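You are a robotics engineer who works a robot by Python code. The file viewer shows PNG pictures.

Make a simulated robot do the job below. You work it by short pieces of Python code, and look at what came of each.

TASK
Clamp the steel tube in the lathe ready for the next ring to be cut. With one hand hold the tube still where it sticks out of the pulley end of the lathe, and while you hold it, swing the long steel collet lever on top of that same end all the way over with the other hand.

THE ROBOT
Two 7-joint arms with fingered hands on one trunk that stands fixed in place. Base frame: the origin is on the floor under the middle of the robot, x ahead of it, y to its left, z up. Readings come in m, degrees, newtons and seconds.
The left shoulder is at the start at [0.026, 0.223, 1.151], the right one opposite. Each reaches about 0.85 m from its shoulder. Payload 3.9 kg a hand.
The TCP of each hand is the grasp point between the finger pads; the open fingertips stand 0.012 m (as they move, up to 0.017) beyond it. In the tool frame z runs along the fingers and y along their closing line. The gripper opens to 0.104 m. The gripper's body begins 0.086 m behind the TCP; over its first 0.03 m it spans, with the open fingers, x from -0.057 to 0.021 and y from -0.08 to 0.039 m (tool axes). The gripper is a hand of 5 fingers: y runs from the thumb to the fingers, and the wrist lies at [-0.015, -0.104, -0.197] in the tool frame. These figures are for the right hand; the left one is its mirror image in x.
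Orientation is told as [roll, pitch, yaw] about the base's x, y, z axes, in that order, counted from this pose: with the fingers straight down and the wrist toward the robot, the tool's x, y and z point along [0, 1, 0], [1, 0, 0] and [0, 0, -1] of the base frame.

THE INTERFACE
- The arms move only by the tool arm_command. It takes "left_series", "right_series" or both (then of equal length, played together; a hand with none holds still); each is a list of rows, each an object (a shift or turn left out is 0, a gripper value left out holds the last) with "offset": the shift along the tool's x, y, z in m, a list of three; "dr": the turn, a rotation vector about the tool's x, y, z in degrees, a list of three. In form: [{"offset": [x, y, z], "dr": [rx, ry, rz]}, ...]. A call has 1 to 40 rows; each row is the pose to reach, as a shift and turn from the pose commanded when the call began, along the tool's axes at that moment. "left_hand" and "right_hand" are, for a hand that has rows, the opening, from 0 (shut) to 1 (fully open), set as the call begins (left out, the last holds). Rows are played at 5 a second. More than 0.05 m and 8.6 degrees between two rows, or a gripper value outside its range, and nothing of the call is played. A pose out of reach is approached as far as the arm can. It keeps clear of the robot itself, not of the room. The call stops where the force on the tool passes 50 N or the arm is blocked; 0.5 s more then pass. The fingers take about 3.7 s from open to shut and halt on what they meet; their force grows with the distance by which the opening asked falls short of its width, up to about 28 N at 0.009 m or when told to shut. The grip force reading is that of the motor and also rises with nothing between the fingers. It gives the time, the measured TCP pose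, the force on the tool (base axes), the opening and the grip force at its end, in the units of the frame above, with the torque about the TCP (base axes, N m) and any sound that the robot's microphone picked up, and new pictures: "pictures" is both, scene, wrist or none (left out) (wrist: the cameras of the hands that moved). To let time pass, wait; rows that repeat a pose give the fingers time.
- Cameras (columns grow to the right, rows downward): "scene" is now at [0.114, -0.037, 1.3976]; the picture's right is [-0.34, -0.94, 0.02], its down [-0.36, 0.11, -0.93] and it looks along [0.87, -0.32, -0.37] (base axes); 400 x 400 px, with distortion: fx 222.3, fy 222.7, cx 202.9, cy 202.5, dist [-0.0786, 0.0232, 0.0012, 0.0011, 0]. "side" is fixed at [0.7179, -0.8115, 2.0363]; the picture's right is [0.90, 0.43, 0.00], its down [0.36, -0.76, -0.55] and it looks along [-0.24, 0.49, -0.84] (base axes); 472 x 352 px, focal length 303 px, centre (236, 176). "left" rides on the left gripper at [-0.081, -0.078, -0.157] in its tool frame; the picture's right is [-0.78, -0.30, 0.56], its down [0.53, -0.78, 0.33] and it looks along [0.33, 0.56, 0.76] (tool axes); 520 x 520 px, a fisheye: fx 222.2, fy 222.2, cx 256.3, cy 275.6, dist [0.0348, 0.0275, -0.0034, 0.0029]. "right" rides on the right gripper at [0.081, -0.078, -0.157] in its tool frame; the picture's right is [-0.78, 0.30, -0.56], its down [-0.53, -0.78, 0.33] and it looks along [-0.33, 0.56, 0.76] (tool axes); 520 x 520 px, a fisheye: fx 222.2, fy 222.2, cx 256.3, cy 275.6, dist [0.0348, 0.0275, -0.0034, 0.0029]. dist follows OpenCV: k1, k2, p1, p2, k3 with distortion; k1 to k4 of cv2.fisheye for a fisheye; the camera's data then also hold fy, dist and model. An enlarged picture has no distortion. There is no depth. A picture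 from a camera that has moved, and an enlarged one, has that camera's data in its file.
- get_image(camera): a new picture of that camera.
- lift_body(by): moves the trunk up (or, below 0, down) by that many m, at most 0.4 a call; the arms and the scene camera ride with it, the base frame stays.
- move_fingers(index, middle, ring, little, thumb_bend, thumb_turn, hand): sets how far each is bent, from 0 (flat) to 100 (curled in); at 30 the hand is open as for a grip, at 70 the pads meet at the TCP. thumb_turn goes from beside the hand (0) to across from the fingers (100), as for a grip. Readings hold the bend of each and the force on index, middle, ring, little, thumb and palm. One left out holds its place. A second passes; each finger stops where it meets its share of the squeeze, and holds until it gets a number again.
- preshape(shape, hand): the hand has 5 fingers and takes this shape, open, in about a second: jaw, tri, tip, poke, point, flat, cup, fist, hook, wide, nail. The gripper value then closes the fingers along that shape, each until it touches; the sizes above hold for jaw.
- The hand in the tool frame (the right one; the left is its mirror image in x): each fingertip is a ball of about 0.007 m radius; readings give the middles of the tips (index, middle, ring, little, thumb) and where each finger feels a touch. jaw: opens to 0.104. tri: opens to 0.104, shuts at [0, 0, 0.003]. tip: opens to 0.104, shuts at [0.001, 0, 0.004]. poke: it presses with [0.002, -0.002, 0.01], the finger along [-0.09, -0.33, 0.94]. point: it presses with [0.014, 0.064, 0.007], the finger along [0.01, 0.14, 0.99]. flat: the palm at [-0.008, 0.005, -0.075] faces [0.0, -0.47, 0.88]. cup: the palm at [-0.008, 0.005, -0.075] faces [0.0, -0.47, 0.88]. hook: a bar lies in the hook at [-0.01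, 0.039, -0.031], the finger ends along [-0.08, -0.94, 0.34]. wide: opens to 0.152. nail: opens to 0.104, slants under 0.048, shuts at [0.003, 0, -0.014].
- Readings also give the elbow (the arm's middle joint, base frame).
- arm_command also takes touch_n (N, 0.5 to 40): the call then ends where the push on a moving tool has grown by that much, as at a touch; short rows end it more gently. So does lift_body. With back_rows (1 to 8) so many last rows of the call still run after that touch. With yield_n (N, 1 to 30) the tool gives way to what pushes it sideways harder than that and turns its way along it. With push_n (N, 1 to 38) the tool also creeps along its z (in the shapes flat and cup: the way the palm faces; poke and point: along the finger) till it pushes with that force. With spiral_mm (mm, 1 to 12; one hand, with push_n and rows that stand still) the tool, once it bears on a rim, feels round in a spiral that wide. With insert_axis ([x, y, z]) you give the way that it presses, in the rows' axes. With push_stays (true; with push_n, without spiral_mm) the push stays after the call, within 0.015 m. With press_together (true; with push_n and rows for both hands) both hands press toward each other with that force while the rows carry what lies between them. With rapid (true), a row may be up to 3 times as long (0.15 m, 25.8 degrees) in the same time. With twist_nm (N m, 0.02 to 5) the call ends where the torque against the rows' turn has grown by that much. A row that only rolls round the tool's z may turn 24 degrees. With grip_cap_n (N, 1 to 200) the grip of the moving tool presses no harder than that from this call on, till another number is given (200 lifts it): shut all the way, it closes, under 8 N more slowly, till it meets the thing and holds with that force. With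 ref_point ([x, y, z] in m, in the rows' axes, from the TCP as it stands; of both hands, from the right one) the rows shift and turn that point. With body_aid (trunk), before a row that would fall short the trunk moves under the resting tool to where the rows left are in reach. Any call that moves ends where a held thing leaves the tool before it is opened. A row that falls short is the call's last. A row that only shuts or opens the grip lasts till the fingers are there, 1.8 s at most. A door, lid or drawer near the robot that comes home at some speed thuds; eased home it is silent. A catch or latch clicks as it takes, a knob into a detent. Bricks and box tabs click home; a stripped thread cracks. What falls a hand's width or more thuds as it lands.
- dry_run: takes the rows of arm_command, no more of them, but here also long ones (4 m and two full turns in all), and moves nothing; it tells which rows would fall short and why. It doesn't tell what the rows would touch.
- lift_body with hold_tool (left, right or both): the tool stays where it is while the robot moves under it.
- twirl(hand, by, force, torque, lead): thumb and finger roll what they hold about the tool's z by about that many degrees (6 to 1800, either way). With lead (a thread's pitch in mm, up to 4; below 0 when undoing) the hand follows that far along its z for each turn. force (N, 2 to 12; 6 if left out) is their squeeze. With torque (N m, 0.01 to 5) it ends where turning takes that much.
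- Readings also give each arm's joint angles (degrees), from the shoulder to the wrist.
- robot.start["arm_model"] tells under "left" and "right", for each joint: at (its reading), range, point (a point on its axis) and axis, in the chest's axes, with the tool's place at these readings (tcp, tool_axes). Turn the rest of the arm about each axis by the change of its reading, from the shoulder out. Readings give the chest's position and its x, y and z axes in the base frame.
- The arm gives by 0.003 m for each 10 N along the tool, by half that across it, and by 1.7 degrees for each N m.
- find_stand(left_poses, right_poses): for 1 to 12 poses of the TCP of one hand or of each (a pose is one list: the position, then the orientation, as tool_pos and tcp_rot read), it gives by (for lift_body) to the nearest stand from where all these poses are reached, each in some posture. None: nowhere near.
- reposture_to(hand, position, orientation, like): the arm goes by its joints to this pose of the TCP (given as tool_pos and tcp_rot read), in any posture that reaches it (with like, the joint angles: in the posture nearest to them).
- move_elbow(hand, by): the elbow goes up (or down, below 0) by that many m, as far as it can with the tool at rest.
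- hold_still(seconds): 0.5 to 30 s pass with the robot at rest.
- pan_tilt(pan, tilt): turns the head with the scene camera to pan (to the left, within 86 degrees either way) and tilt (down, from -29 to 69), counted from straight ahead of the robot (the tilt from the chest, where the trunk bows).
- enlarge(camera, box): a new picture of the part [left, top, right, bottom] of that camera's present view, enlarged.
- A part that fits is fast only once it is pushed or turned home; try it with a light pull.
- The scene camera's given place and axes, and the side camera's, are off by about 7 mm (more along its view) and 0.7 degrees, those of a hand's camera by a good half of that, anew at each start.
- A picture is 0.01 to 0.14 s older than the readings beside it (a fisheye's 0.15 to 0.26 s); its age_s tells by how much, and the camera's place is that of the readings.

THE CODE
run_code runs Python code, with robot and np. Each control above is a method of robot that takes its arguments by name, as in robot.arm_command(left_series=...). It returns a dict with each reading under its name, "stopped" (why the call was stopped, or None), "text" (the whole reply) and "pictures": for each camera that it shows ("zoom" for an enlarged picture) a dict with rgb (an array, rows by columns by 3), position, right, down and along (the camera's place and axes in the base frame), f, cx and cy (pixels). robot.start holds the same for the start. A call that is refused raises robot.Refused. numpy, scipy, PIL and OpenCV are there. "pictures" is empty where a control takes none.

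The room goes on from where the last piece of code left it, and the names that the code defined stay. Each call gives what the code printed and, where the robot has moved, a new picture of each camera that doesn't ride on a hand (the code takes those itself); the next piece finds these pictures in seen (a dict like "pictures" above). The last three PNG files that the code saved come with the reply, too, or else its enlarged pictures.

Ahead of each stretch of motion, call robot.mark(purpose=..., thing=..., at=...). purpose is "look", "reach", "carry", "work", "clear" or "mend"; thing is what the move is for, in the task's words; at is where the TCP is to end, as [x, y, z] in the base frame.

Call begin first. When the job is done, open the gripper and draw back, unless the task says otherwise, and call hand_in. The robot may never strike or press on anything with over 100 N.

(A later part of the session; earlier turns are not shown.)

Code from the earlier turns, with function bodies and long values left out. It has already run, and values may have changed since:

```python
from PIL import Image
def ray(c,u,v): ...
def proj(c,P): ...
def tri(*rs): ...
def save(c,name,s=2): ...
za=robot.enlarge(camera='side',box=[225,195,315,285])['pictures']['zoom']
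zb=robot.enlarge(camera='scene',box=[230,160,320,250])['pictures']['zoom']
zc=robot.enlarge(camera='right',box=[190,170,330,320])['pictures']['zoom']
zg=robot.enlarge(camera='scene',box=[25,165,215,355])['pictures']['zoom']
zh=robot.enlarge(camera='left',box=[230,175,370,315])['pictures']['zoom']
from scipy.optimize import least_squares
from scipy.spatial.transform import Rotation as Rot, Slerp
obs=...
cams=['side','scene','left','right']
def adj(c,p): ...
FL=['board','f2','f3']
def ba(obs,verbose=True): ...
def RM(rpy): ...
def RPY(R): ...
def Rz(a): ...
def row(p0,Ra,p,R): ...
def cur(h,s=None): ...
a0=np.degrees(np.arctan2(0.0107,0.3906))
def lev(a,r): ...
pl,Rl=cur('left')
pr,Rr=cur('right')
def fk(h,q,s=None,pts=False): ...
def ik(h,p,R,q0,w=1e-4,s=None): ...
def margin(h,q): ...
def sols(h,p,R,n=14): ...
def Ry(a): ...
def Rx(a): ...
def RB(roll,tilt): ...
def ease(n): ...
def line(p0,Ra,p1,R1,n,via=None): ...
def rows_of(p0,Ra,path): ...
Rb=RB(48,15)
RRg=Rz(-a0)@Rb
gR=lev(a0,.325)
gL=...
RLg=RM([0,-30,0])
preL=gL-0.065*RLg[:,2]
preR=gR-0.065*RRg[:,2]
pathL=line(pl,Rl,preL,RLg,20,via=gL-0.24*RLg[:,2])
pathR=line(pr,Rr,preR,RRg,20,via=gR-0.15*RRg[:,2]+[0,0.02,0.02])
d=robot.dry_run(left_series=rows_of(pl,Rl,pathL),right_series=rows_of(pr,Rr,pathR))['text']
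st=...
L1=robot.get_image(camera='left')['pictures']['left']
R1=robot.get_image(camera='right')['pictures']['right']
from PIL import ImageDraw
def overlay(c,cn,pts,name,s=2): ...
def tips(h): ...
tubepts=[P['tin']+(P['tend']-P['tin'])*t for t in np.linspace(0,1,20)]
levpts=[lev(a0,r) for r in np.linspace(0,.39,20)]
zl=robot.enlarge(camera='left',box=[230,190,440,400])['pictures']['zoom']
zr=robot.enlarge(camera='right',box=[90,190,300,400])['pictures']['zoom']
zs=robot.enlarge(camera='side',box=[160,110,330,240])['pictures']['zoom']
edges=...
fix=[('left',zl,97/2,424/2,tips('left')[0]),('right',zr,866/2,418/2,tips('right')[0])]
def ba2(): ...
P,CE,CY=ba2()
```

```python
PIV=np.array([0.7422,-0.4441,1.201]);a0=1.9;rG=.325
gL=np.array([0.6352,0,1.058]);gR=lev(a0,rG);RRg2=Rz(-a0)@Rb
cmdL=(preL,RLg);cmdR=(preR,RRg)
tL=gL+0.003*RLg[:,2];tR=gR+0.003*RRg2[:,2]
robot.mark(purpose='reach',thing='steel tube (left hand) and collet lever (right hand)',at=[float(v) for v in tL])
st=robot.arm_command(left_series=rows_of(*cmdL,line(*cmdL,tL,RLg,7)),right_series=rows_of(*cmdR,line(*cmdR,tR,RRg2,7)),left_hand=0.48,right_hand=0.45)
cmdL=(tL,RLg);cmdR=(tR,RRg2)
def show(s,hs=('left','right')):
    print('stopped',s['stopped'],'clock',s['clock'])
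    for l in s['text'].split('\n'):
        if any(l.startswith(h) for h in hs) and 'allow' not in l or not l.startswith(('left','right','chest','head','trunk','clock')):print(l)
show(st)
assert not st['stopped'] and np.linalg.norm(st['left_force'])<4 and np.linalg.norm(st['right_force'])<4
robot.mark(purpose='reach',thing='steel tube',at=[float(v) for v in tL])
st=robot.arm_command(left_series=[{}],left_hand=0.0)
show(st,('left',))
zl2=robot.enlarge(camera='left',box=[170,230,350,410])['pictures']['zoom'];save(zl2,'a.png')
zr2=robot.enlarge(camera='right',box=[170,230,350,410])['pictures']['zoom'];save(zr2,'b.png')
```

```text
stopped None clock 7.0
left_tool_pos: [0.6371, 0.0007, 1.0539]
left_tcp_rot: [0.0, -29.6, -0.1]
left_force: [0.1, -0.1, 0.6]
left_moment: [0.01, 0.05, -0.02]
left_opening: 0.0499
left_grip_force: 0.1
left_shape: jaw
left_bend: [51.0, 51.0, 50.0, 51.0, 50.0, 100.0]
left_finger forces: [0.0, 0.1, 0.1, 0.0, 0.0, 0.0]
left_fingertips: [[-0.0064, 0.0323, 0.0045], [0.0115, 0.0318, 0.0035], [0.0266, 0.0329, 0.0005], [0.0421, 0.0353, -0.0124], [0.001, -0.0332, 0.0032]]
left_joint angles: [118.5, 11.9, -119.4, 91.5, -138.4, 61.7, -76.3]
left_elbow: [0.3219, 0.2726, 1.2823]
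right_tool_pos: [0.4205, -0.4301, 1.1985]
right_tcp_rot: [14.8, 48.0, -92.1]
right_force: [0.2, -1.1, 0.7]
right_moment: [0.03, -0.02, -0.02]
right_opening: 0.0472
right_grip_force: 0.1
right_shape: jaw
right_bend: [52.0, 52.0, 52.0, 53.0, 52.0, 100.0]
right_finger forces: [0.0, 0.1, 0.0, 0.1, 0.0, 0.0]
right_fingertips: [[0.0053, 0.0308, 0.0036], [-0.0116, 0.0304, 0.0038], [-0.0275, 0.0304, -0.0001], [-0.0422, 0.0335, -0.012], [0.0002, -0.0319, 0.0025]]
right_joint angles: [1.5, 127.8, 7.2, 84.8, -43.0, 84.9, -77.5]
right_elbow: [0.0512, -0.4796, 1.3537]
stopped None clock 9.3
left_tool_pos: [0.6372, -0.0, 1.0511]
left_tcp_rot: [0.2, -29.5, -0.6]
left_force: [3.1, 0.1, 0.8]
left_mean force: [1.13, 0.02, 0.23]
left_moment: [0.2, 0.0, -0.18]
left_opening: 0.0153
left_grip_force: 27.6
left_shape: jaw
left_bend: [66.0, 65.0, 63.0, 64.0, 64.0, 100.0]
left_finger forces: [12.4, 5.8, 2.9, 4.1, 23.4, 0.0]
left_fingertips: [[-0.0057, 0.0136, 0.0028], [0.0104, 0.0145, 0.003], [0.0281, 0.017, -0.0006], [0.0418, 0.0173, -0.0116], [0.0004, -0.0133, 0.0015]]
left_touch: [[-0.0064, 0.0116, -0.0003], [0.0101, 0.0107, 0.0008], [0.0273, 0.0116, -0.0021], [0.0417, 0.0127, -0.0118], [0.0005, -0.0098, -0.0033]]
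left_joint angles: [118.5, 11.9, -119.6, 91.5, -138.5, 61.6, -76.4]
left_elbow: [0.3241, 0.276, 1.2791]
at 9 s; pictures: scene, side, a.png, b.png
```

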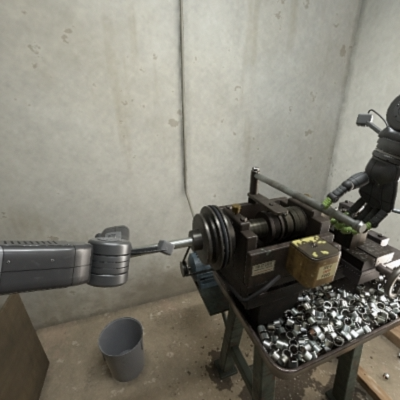

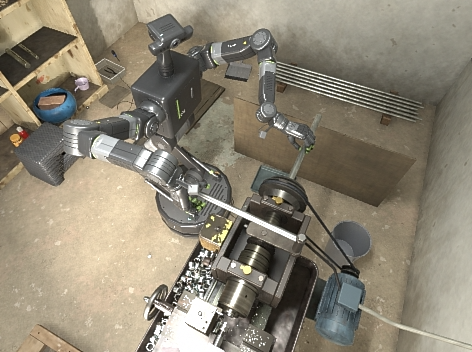

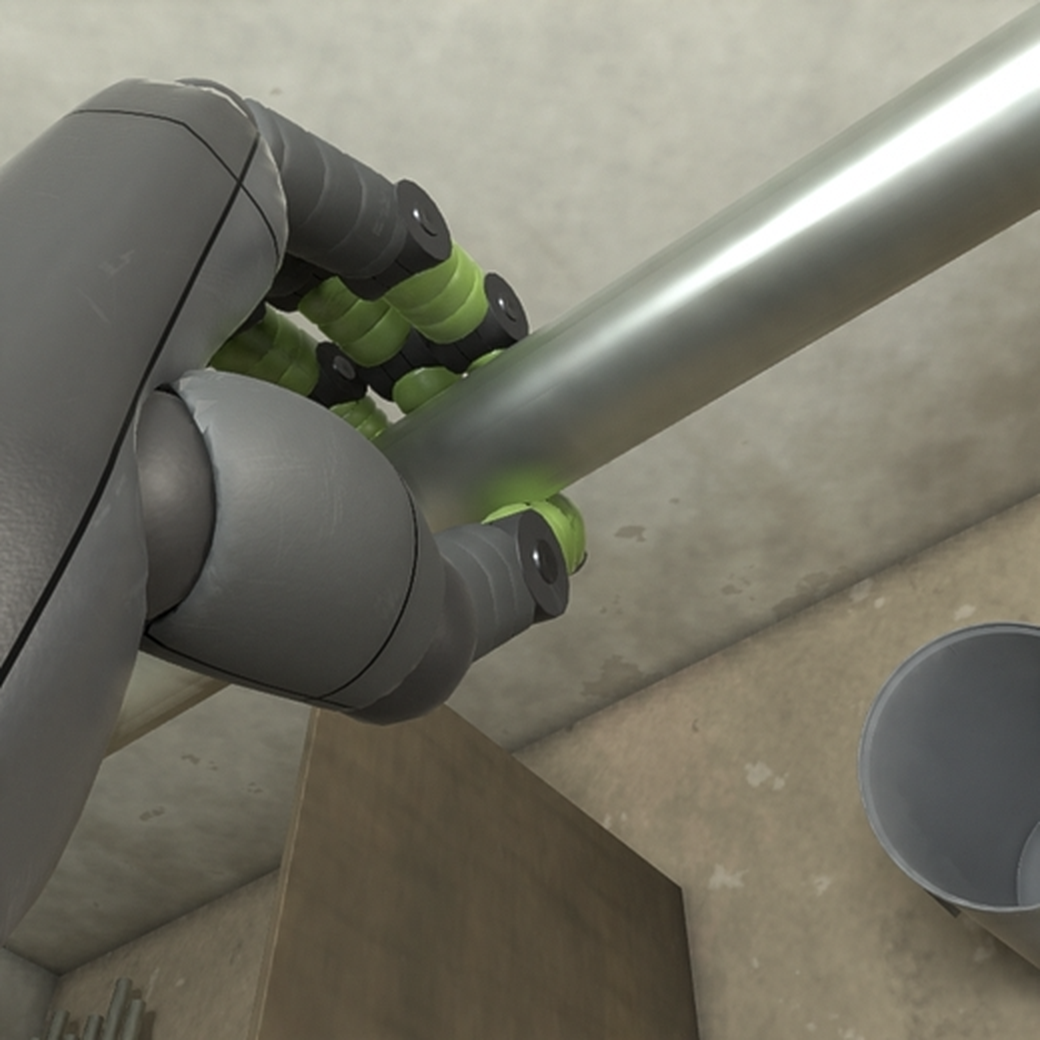

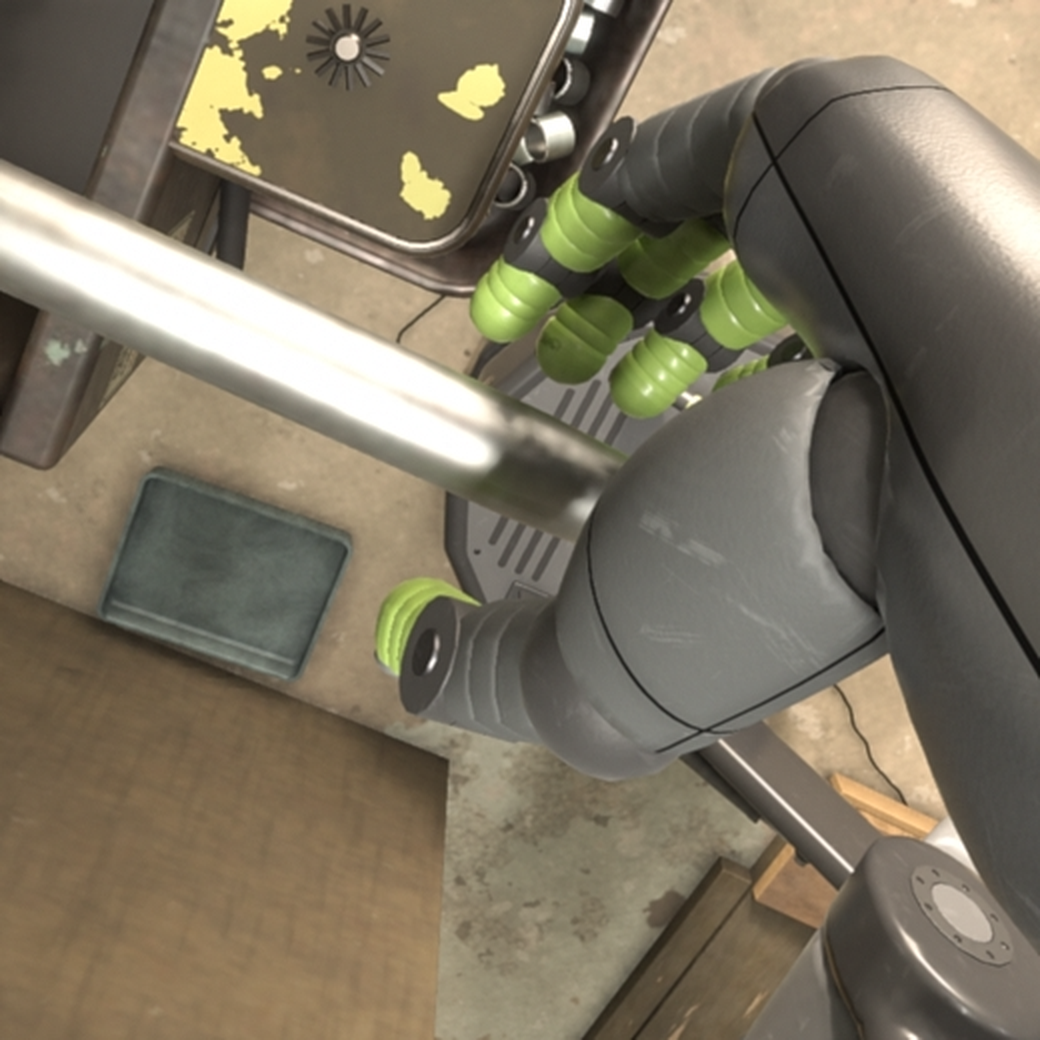

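```python
nP=np.array([0,-.47,.88]);nP/=np.linalg.norm(nP);fP=np.array([0,nP[2],-nP[1]]);PALM=np.array([-.008,.005,-.075])
def tool_pt(h,c,u,v,x,pose=None):
    p,R=pose or cur(h);o,d=ray(adj(c,CE[h]),u/2,v/2);o=R.T@(o-p);d=R.T@d
    q=o+d*(x-o[0])/d[0];return q.round(4),round((q-PALM)@fP,4),round((q-PALM)@nP,4)
print('52 PIP',tool_pt('right',zr2,610,152,.014),'DIP',tool_pt('right',zr2,528,230,.013),'tip',tool_pt('right',zr2,503,308,.0055))
print('66 PIP',tool_pt('left',zl2,424,217,-.014),'DIP',tool_pt('left',zl2,506,303,-.013))
print('42 PIP',tool_pt('right',zr,947,316,.014,(preR,RRg)),'DIP',tool_pt('right',zr,886,365,.013,(preR,RRg)))
def RB2(roll,t):
    for sg in(1,-1):
        R=Rx(roll)@RM([0,0,-90])@Rot.from_rotvec(sg*np.radians(t)*nP).as_matrix()
        if (R.T@[1,0,0])@fP>=0:return R
bar=PALM+np.array([-.006,0,0])+.0095*nP+.012*fP;print(bar)
for roll in(48,55,62):
  for t in(10,20):
    B=RB2(roll,t);rows=[]
    for a in(a0,10,20,30,40,45,50):
        R=Rz(-a)@B;rows.append(row(*cmdR,lev(a,.33)-R@bar,R))
    print(roll,t,robot.dry_run(right_series=rows)['text'].split('\n')[0][:200])
zz=robot.enlarge(camera='scene',box=[300,140,400,240])['pictures']['zoom'];save(zz,'a.png')
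zf2=robot.enlarge(camera='side',box=[180,262,270,352])['pictures']['zoom'];save(zf2,'b.png')
```

```text
52 PIP (array([ 0.014 ,  0.0462, -0.0305]), np.float64(0.0573), np.float64(0.0198)) DIP (array([ 0.013 ,  0.0393, -0.0079]), np.float64(0.0619), np.float64(0.0431)) tip (array([0.0055, 0.0311, 0.0065]), np.float64(0.0615), np.float64(0.0596))
66 PIP (array([-0.014 ,  0.037 , -0.0273]), np.float64(0.0507), np.float64(0.027)) DIP (array([-0.013 ,  0.027 , -0.0049]), np.float64(0.0525), np.float64(0.0514))
42 PIP (array([ 0.014 ,  0.0532, -0.03  ]), np.float64(0.0637), np.float64(0.017)) DIP (array([ 0.013 ,  0.0508, -0.006 ]), np.float64(0.0729), np.float64(0.0393))
[-0.014       0.01110937 -0.06096698]
48 10 right hand would fall short: row 7 (row 7: joint 2 at its end (1 is at the shoulder); short by 0.006 m and 1.0 degrees; another posture of the arm reaches the last pose; with body_aid the robot looks 
48 20 right hand would fall short: row 7 (row 7: joint 2 at its end (1 is at the shoulder); short by 0.005 m and 1.0 degrees; another posture of the arm reaches the last pose; with body_aid the robot looks 
55 10 every row is in reach
55 20 every row is in reach
62 10 every row is in reach
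62 20 every row is in reach
at 9 s; pictures: scene, side, a.png, b.png
```

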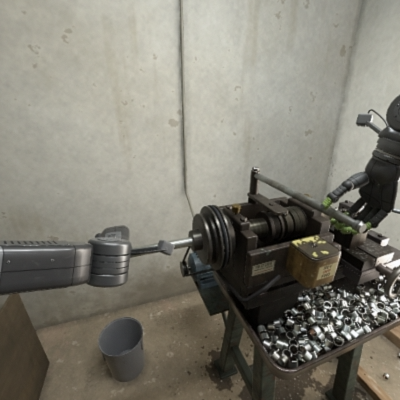

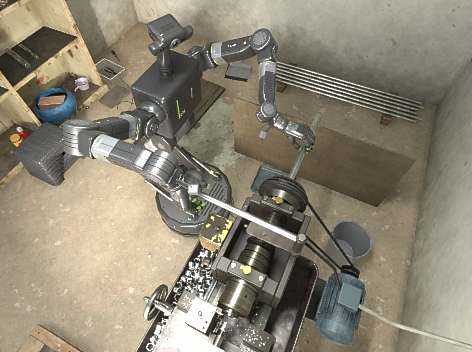

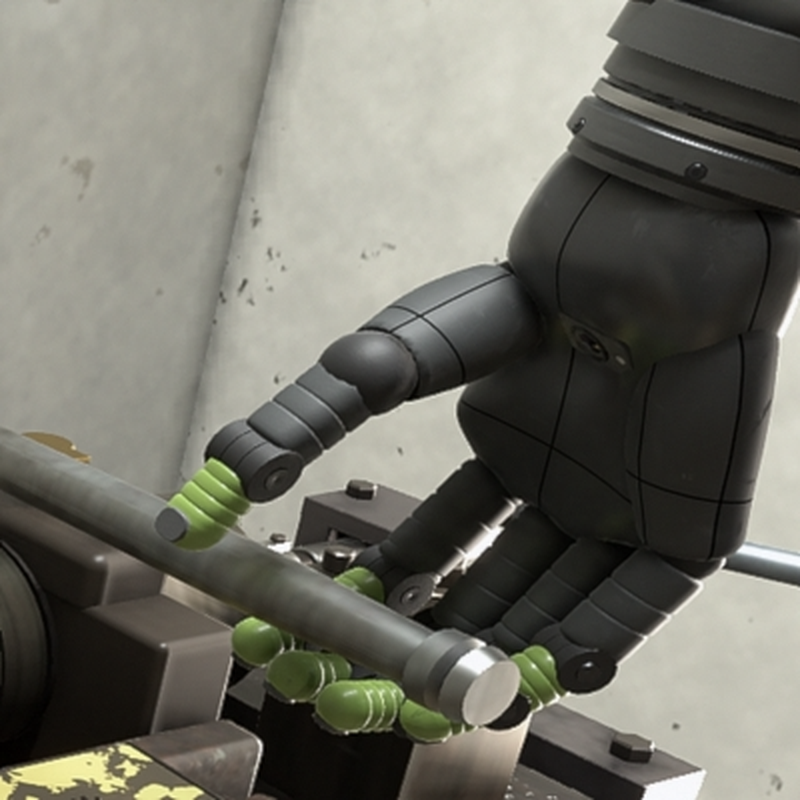

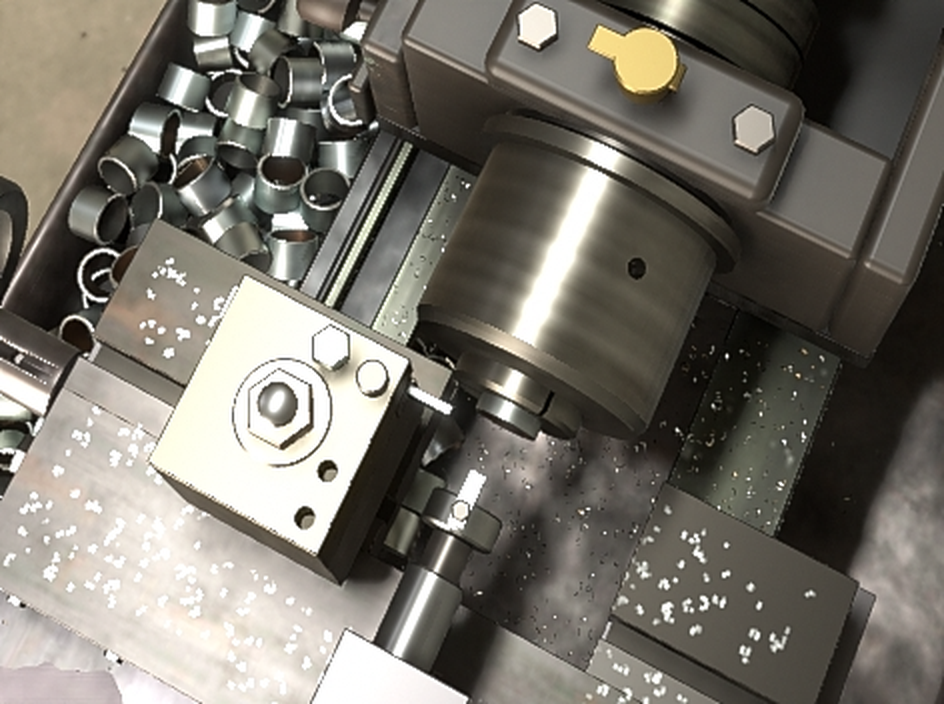

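```python
B=RB2(55,12);rG=.325
bar=PALM+np.array([-.006,0,0])+.0095*nP+.013*fP
R=Rz(-a0)@B;pG=lev(a0,rG)-R@bar;nb=R@nP
path=line(*cmdR,pG+0.002*nb,R,12,via=pG-0.03*nb)
for p,Rr_ in path[::2]:
    # lever's place in the hand on the way
    o=Rr_.T@(lev(a0,rG)-p);d=Rr_.T@(lev(a0,0)-lev(a0,1))
    print([ (o+d*(x-o[0])/d[0]).round(3).tolist() for x in(0,-.042)])
robot.mark(purpose='reach',thing='collet lever',at=[float(v) for v in pG])
st=robot.arm_command(right_series=rows_of(*cmdR,path),touch_n=3.0)
show(st)
p,Rr_=cur('right');o=Rr_.T@(lev(a0,rG)-p);print('lever in palm coords',(o-PALM)@fP,(o-PALM)@nP)
zz=robot.enlarge(camera='scene',box=[300,150,400,250])['pictures']['zoom'];save(zz,'a.png')
zr2=robot.enlarge(camera='right',box=[200,220,380,400])['pictures']['zoom'];save(zr2,'b.png')
```

```text
[[0.0, 0.0, -0.004], [-0.042, 0.0, -0.015]]
[[0.0, 0.002, -0.012], [-0.042, 0.0, -0.023]]
[[0.0, 0.004, -0.025], [-0.042, 0.001, -0.034]]
[[0.0, 0.008, -0.039], [-0.042, 0.003, -0.046]]
[[0.0, 0.012, -0.052], [-0.042, 0.005, -0.057]]
[[0.0, 0.015, -0.06], [-0.042, 0.007, -0.064]]
stopped None clock 12.8
left_tool_pos: [0.6381, 0.0002, 1.0522]
left_tcp_rot: [0.2, -29.6, -0.6]
left_force: [1.8, 1.0, -0.1]
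left_moment: [0.14, -0.03, -0.17]
left_opening: 0.0137
left_grip_force: 27.9
left_shape: jaw
left_bend: [66.0, 65.0, 64.0, 65.0, 64.0, 100.0]
left_finger forces: [12.2, 5.8, 3.0, 3.9, 24.8, 0.0]
left_fingertips: [[-0.0052, 0.0132, 0.0028], [0.0118, 0.0137, 0.003], [0.0268, 0.0155, 0.0001], [0.043, 0.0167, -0.0121], [0.0004, -0.0133, 0.0015]]
left_touch: [[-0.0047, 0.0109, -0.0013], [0.0111, 0.0098, 0.0006], [0.0271, 0.0115, -0.0011], [0.0429, 0.013, -0.0111], [0.0002, -0.011, -0.0029]]
left_joint angles: [118.5, 12.0, -119.5, 91.7, -138.7, 61.5, -76.3]
left_elbow: [0.3241, 0.276, 1.2791]
right_tool_pos: [0.4368, -0.3743, 1.1786]
right_tcp_rot: [19.7, 53.3, -74.5]
right_force: [-1.1, -1.7, -0.8]
right_moment: [0.02, -0.02, -0.12]
right_opening: 0.0472
right_grip_force: 0.0
right_shape: jaw
right_bend: [52.0, 52.0, 52.0, 53.0, 52.0, 100.0]
right_finger forces: [1.9, 0.0, 0.1, 0.1, 0.0, 0.1]
right_fingertips: [[0.0053, 0.0308, 0.0036], [-0.0116, 0.0304, 0.0038], [-0.0275, 0.0304, -0.0001], [-0.0422, 0.0335, -0.012], [0.0002, -0.0319, 0.0025]]
right_touch: [[0.0108, 0.026, -0.0636], -, -, -, -]
right_joint angles: [-6.7, 125.4, 15.0, 86.8, -38.7, 81.0, -86.2]
right_elbow: [0.0788, -0.4868, 1.3382]
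lever in palm coords 0.012532550122035394 0.006632293957260047
at 13 s; pictures: scene, side, a.png, b.png
```

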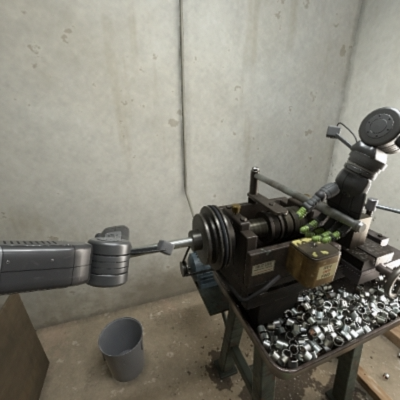

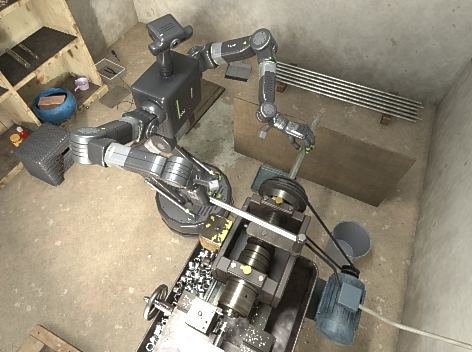

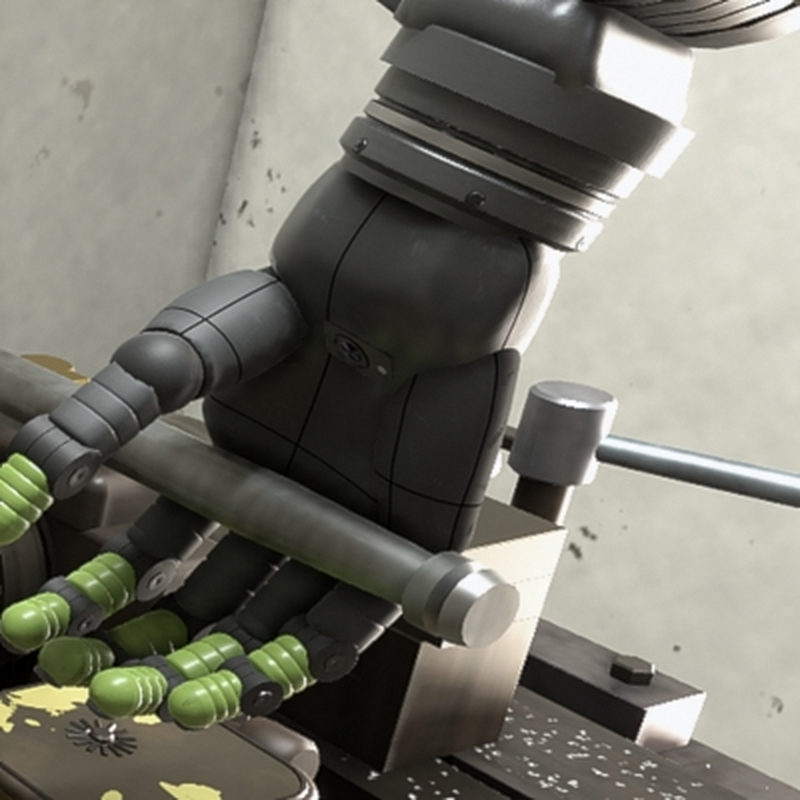

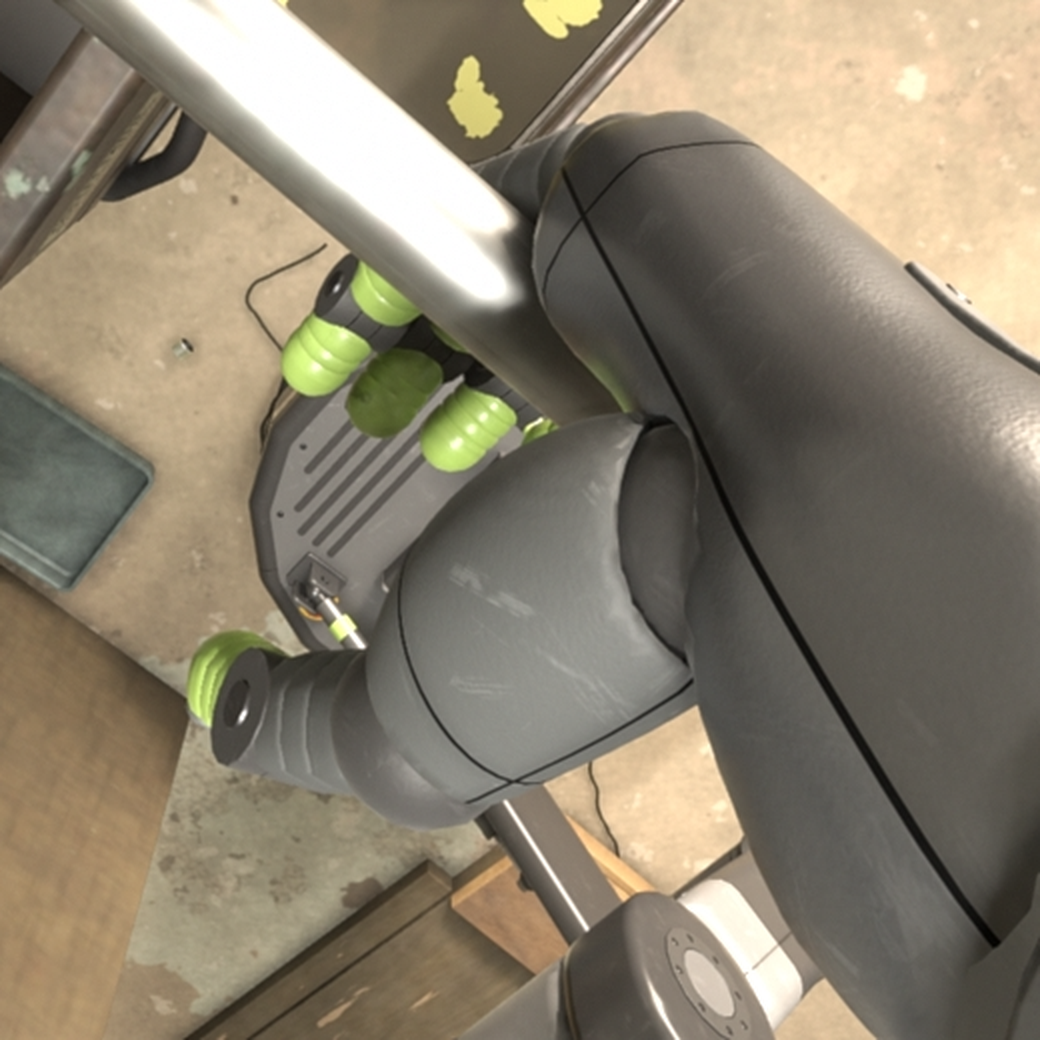

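```python
cmdR=path[-1]
robot.mark(purpose='reach',thing='collet lever',at=[float(v) for v in cmdR[0]])
st=robot.move_fingers(index=92,middle=92,ring=92,little=92,hand='right')
show(st)
zz=robot.enlarge(camera='scene',box=[290,150,390,250])['pictures']['zoom'];save(zz,'a.png')
```

```text
stopped None clock 14.4
left_tool_pos: [0.6382, 0.0002, 1.0522]
left_tcp_rot: [0.2, -29.6, -0.6]
left_force: [0.1, 0.7, -0.3]
left_mean force: [1.17, 0.69, -0.11]
left_moment: [0.14, -0.02, -0.17]
left_opening: 0.0137
left_grip_force: 28.7
left_shape: jaw
left_bend: [66.0, 65.0, 64.0, 65.0, 64.0, 100.0]
left_finger forces: [11.9, 5.5, 2.9, 3.8, 24.9, 0.0]
left_fingertips: [[-0.0052, 0.0132, 0.0028], [0.0118, 0.0137, 0.003], [0.0268, 0.0155, 0.0001], [0.043, 0.0167, -0.0121], [0.0004, -0.0133, 0.0015]]
left_touch: [[-0.0049, 0.0115, -0.0005], [0.0112, 0.0102, -0.0006], [0.0275, 0.0119, -0.0017], [0.0435, 0.0136, -0.0109], [0.0002, -0.0107, -0.0033]]
left_joint angles: [118.6, 12.2, -119.5, 91.8, -138.7, 61.5, -76.3]
left_elbow: [0.3215, 0.2721, 1.2802]
right_tool_pos: [0.4378, -0.3734, 1.1757]
right_tcp_rot: [20.7, 53.9, -73.4]
right_force: [1.4, -2.4, -6.9]
right_mean force: [-0.46, -2.63, -4.09]
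right_moment: [0.43, -0.3, 0.18]
right_opening: 0.0394
right_grip_force: 4.3
right_shape: fingers
right_bend: [57.0, 86.0, 85.0, 84.0, 55.0, 100.0]
right_finger forces: [0.8, 0.0, 0.0, 6.7, 0.0, 0.0]
right_fingertips: [[0.0069, 0.0231, 0.0048], [-0.0103, -0.0174, -0.0297], [-0.0226, -0.0198, -0.0308], [-0.0328, -0.0166, -0.0335], [0.0002, -0.0319, 0.0025]]
right_touch: [[0.011, 0.024, -0.0616], -, -, [-0.0467, 0.0111, -0.064], -]
right_joint angles: [-6.3, 124.6, 14.8, 87.5, -38.9, 80.2, -86.1]
right_elbow: [0.0788, -0.4899, 1.3361]
at 14 s; pictures: scene, side, a.png
```

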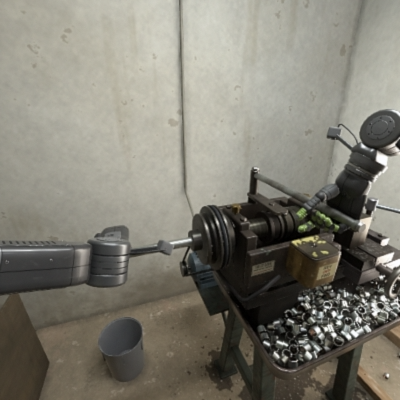

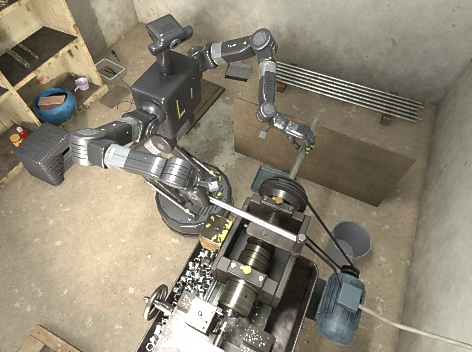

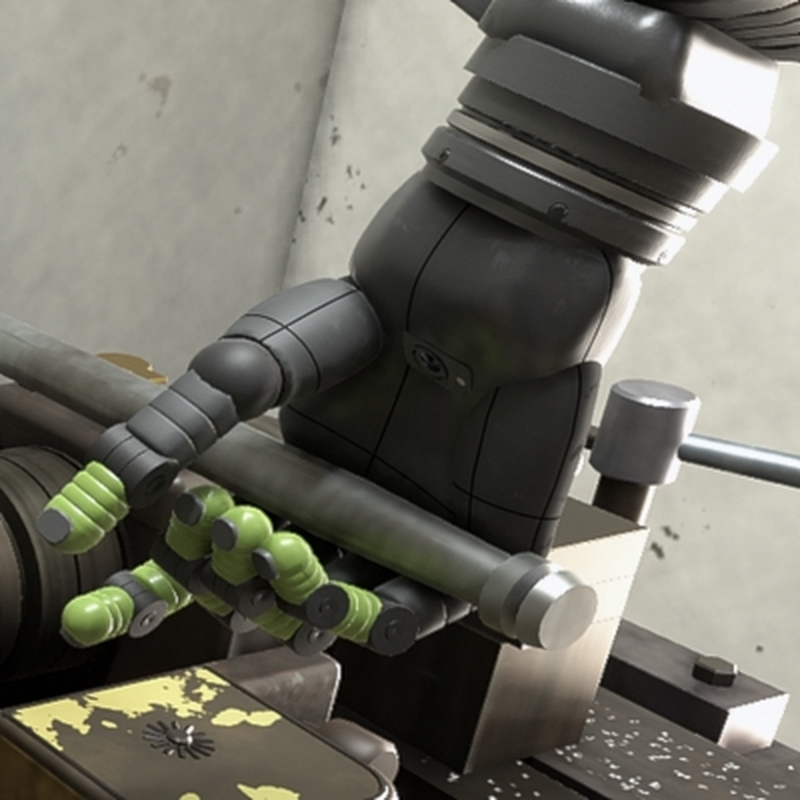

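```python
base=(cmdR[0].copy(),cmdR[1].copy())
def arc(da,dz=-0.002):
    Q=Rz(-da);return PIV+Q@(base[0]-PIV)+[0,0,dz*min(1,da/3)],Q@base[1]
das=np.linspace(0,40,41)[1:]
path=[arc(d) for d in das]
print(robot.dry_run(right_series=rows_of(*cmdR,path))['text'])
robot.mark(purpose='work',thing='collet lever',at=[float(v) for v in path[-1][0]])
st=robot.arm_command(right_series=rows_of(*cmdR,path),touch_n=18.0)
show(st)
def ang():
    p,_=cur('right');f=lambda p:np.degrees(np.arctan2(p[1]-PIV[1],PIV[0]-p[0]));return f(p)-f(base[0])
print('swung',ang())
za2=robot.enlarge(camera='side',box=[225,195,315,285])['pictures']['zoom'];save(za2,'a.png')
zz=robot.enlarge(camera='scene',box=[170,130,330,290])['pictures']['zoom'];save(zz,'b.png')
zf2=robot.enlarge(camera='side',box=[180,262,270,352])['pictures']['zoom'];save(zf2,'c.png')
```

```text
every row is in reach
right fingertips at the last pose, as now bent (base frame): [[0.556, -0.208, 1.157], [0.531, -0.194, 1.205], [0.522, -0.185, 1.205], [0.512, -0.182, 1.202], [0.563, -0.175, 1.199]]
stopped stopped in row 28 (right hand): the force on the tool changed by as much as was asked; the commanded pose now lies on the row's line, as far along as the tool got clock 20.9
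left_tool_pos: [0.6377, 0.0003, 1.0524]
left_tcp_rot: [0.2, -29.6, -0.6]
left_force: [1.5, -2.3, 0.3]
left_moment: [0.14, 0.0, -0.14]
left_opening: 0.0132
left_grip_force: 27.8
left_shape: jaw
left_bend: [66.0, 66.0, 64.0, 64.0, 64.0, 100.0]
left_finger forces: [11.1, 4.8, 2.9, 3.8, 21.6, 0.0]
left_fingertips: [[-0.006, 0.0117, 0.0037], [0.0115, 0.0134, 0.0024], [0.0277, 0.0166, -0.0002], [0.0421, 0.0171, -0.0116], [0.0004, -0.0133, 0.0015]]
left_touch: [[-0.0072, 0.0115, -0.0027], [0.0107, 0.0099, 0.0001], [0.0272, 0.0119, -0.0031], [0.042, 0.0127, -0.0116], [0.0003, -0.0111, -0.0038]]
left_joint angles: [118.3, 12.4, -119.6, 91.5, -138.9, 61.1, -76.4]
left_elbow: [0.3234, 0.2771, 1.2792]
right_tool_pos: [0.4951, -0.255, 1.1725]
right_tcp_rot: [21.8, 55.0, -97.8]
right_force: [-4.5, -6.6, 0.0]
right_moment: [0.36, -0.35, 0.15]
right_opening: 0.023
right_grip_force: 5.7
right_shape: fingers
right_bend: [70.0, 92.0, 92.0, 92.0, 55.0, 100.0]
right_finger forces: [2.7, 0.0, 0.0, 3.4, 0.1, 5.1]
right_fingertips: [[0.006, 0.0063, 0.0028], [-0.0107, -0.0131, -0.043], [-0.0237, -0.016, -0.0492], [-0.0354, -0.0255, -0.0507], [0.0002, -0.0319, 0.0025]]
right_touch: [[0.0108, 0.0208, -0.0637], -, -, [-0.0433, 0.0088, -0.0681], -]
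right_joint angles: [-17.3, 132.8, 32.4, 100.0, -48.5, 64.5, -37.6]
right_elbow: [0.1251, -0.4544, 1.3583]
stopped in row 28 (right hand): the force on the tool changed by as much as was asked; the commanded pose now lies on the row's line, as far along as the tool got
swung 24.700609497173197
at 21 s; pictures: scene, side, a.png, b.png, c.png
```

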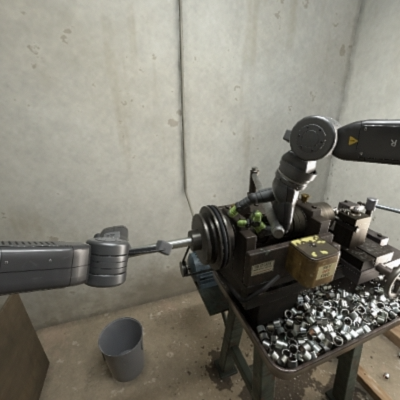

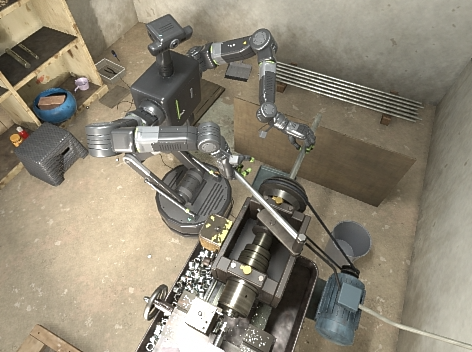

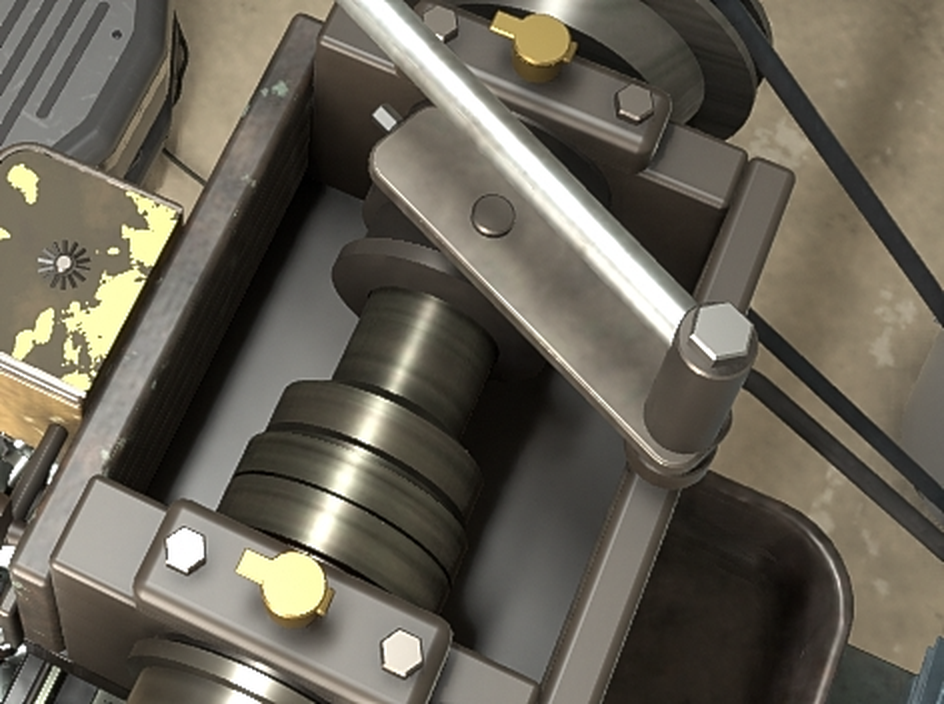

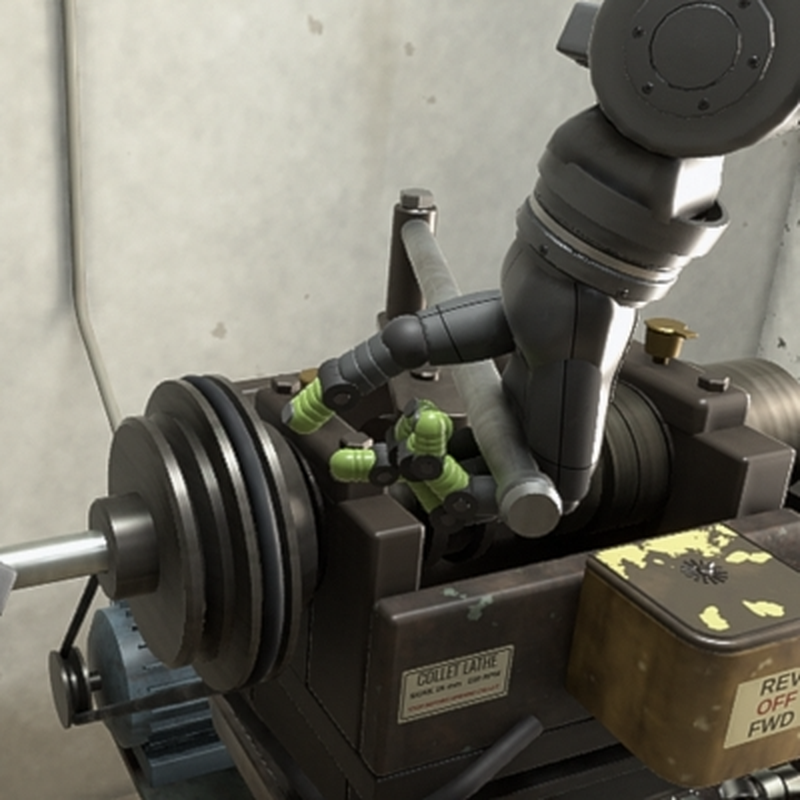

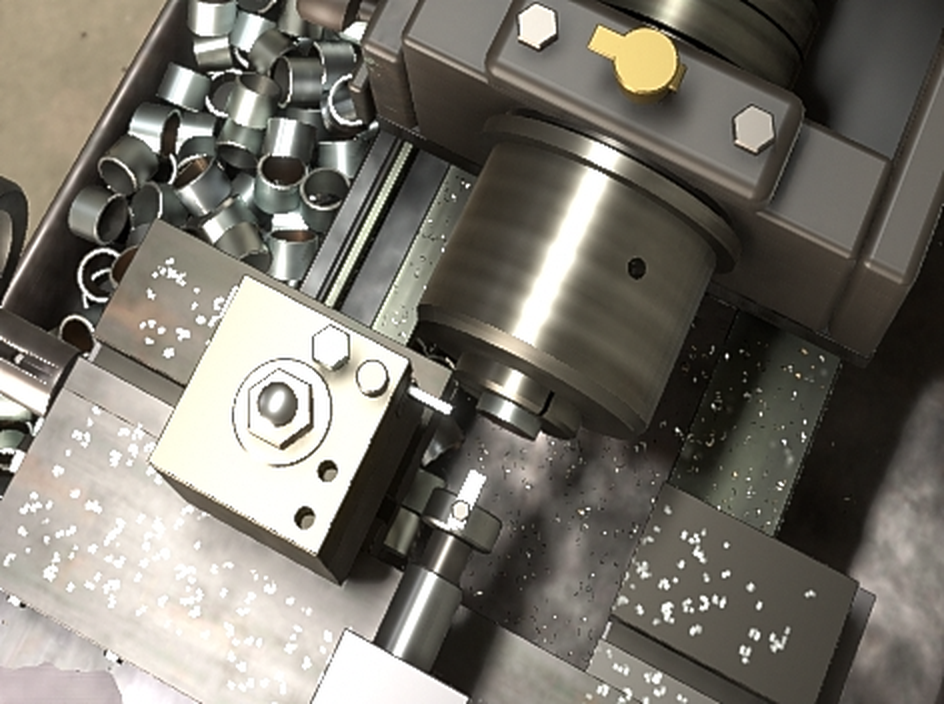

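```python
d0=25.0;cmdR=arc(d0)
path=[arc(d) for d in d0+0.5*np.arange(1,33)]
robot.mark(purpose='work',thing='collet lever',at=[float(v) for v in path[-1][0]])
st=robot.arm_command(right_series=rows_of(*cmdR,path),touch_n=28.0)
show(st);print('swung',ang())
za3=robot.enlarge(camera='side',box=[225,195,315,285])['pictures']['zoom'];save(za3,'a.png')
zz=robot.enlarge(camera='scene',box=[170,130,330,290])['pictures']['zoom'];save(zz,'b.png')
R3=robot.get_image(camera='right')['pictures']['right'];save(R3,'c.png')
```

```text
stopped stopped in row 7 (right hand): the force on the tool changed by as much as was asked; the commanded pose now lies on the row's line, as far along as the tool got clock 22.9
left_tool_pos: [0.6406, 0.0019, 1.0477]
left_tcp_rot: [0.7, -29.4, -0.9]
left_force: [1.2, -3.2, 0.2]
left_moment: [0.24, -0.02, -0.16]
left_opening: 0.0133
left_grip_force: 28.0
left_shape: jaw
left_bend: [68.0, 68.0, 65.0, 64.0, 64.0, 100.0]
left_finger forces: [10.1, 3.4, 2.1, 5.7, 21.1, 0.0]
left_fingertips: [[-0.0072, 0.0106, 0.003], [0.0105, 0.0108, 0.0023], [0.0283, 0.0147, -0.0016], [0.0419, 0.0168, -0.013], [-0.0009, -0.0111, 0.0008]]
left_touch: [[-0.0076, 0.0108, -0.0054], [0.0113, 0.0081, -0.0024], [0.028, 0.011, -0.0034], [0.0416, 0.0127, -0.0132], [-0.0009, -0.0099, -0.0067]]
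left_joint angles: [118.1, 12.3, -119.8, 91.0, -138.7, 60.8, -76.9]
left_elbow: [0.3236, 0.2739, 1.2747]
right_tool_pos: [0.4975, -0.2563, 1.1726]
right_tcp_rot: [22.7, 56.1, -98.5]
right_force: [-6.0, -10.2, -0.4]
right_moment: [0.27, -0.24, 0.22]
right_opening: 0.0226
right_grip_force: 7.6
right_shape: fingers
right_bend: [71.0, 92.0, 92.0, 93.0, 55.0, 100.0]
right_finger forces: [1.0, 0.0, 0.0, 2.7, 0.0, 11.2]
right_fingertips: [[0.006, 0.0063, 0.0028], [-0.0107, -0.0131, -0.043], [-0.0237, -0.016, -0.0492], [-0.0359, -0.0263, -0.052], [0.0002, -0.0319, 0.0025]]
right_touch: [[0.0115, 0.0194, -0.0634], -, -, [-0.0445, 0.0084, -0.0685], -]
right_joint angles: [-17.0, 132.6, 31.9, 100.3, -48.6, 63.2, -36.1]
right_elbow: [0.1232, -0.4591, 1.3602]
stopped in row 7 (right hand): the force on the tool changed by as much as was asked; the commanded pose now lies on the row's line, as far along as the tool got
swung 24.77977306360645
at 23 s; pictures: scene, side, a.png, b.png, c.png
```

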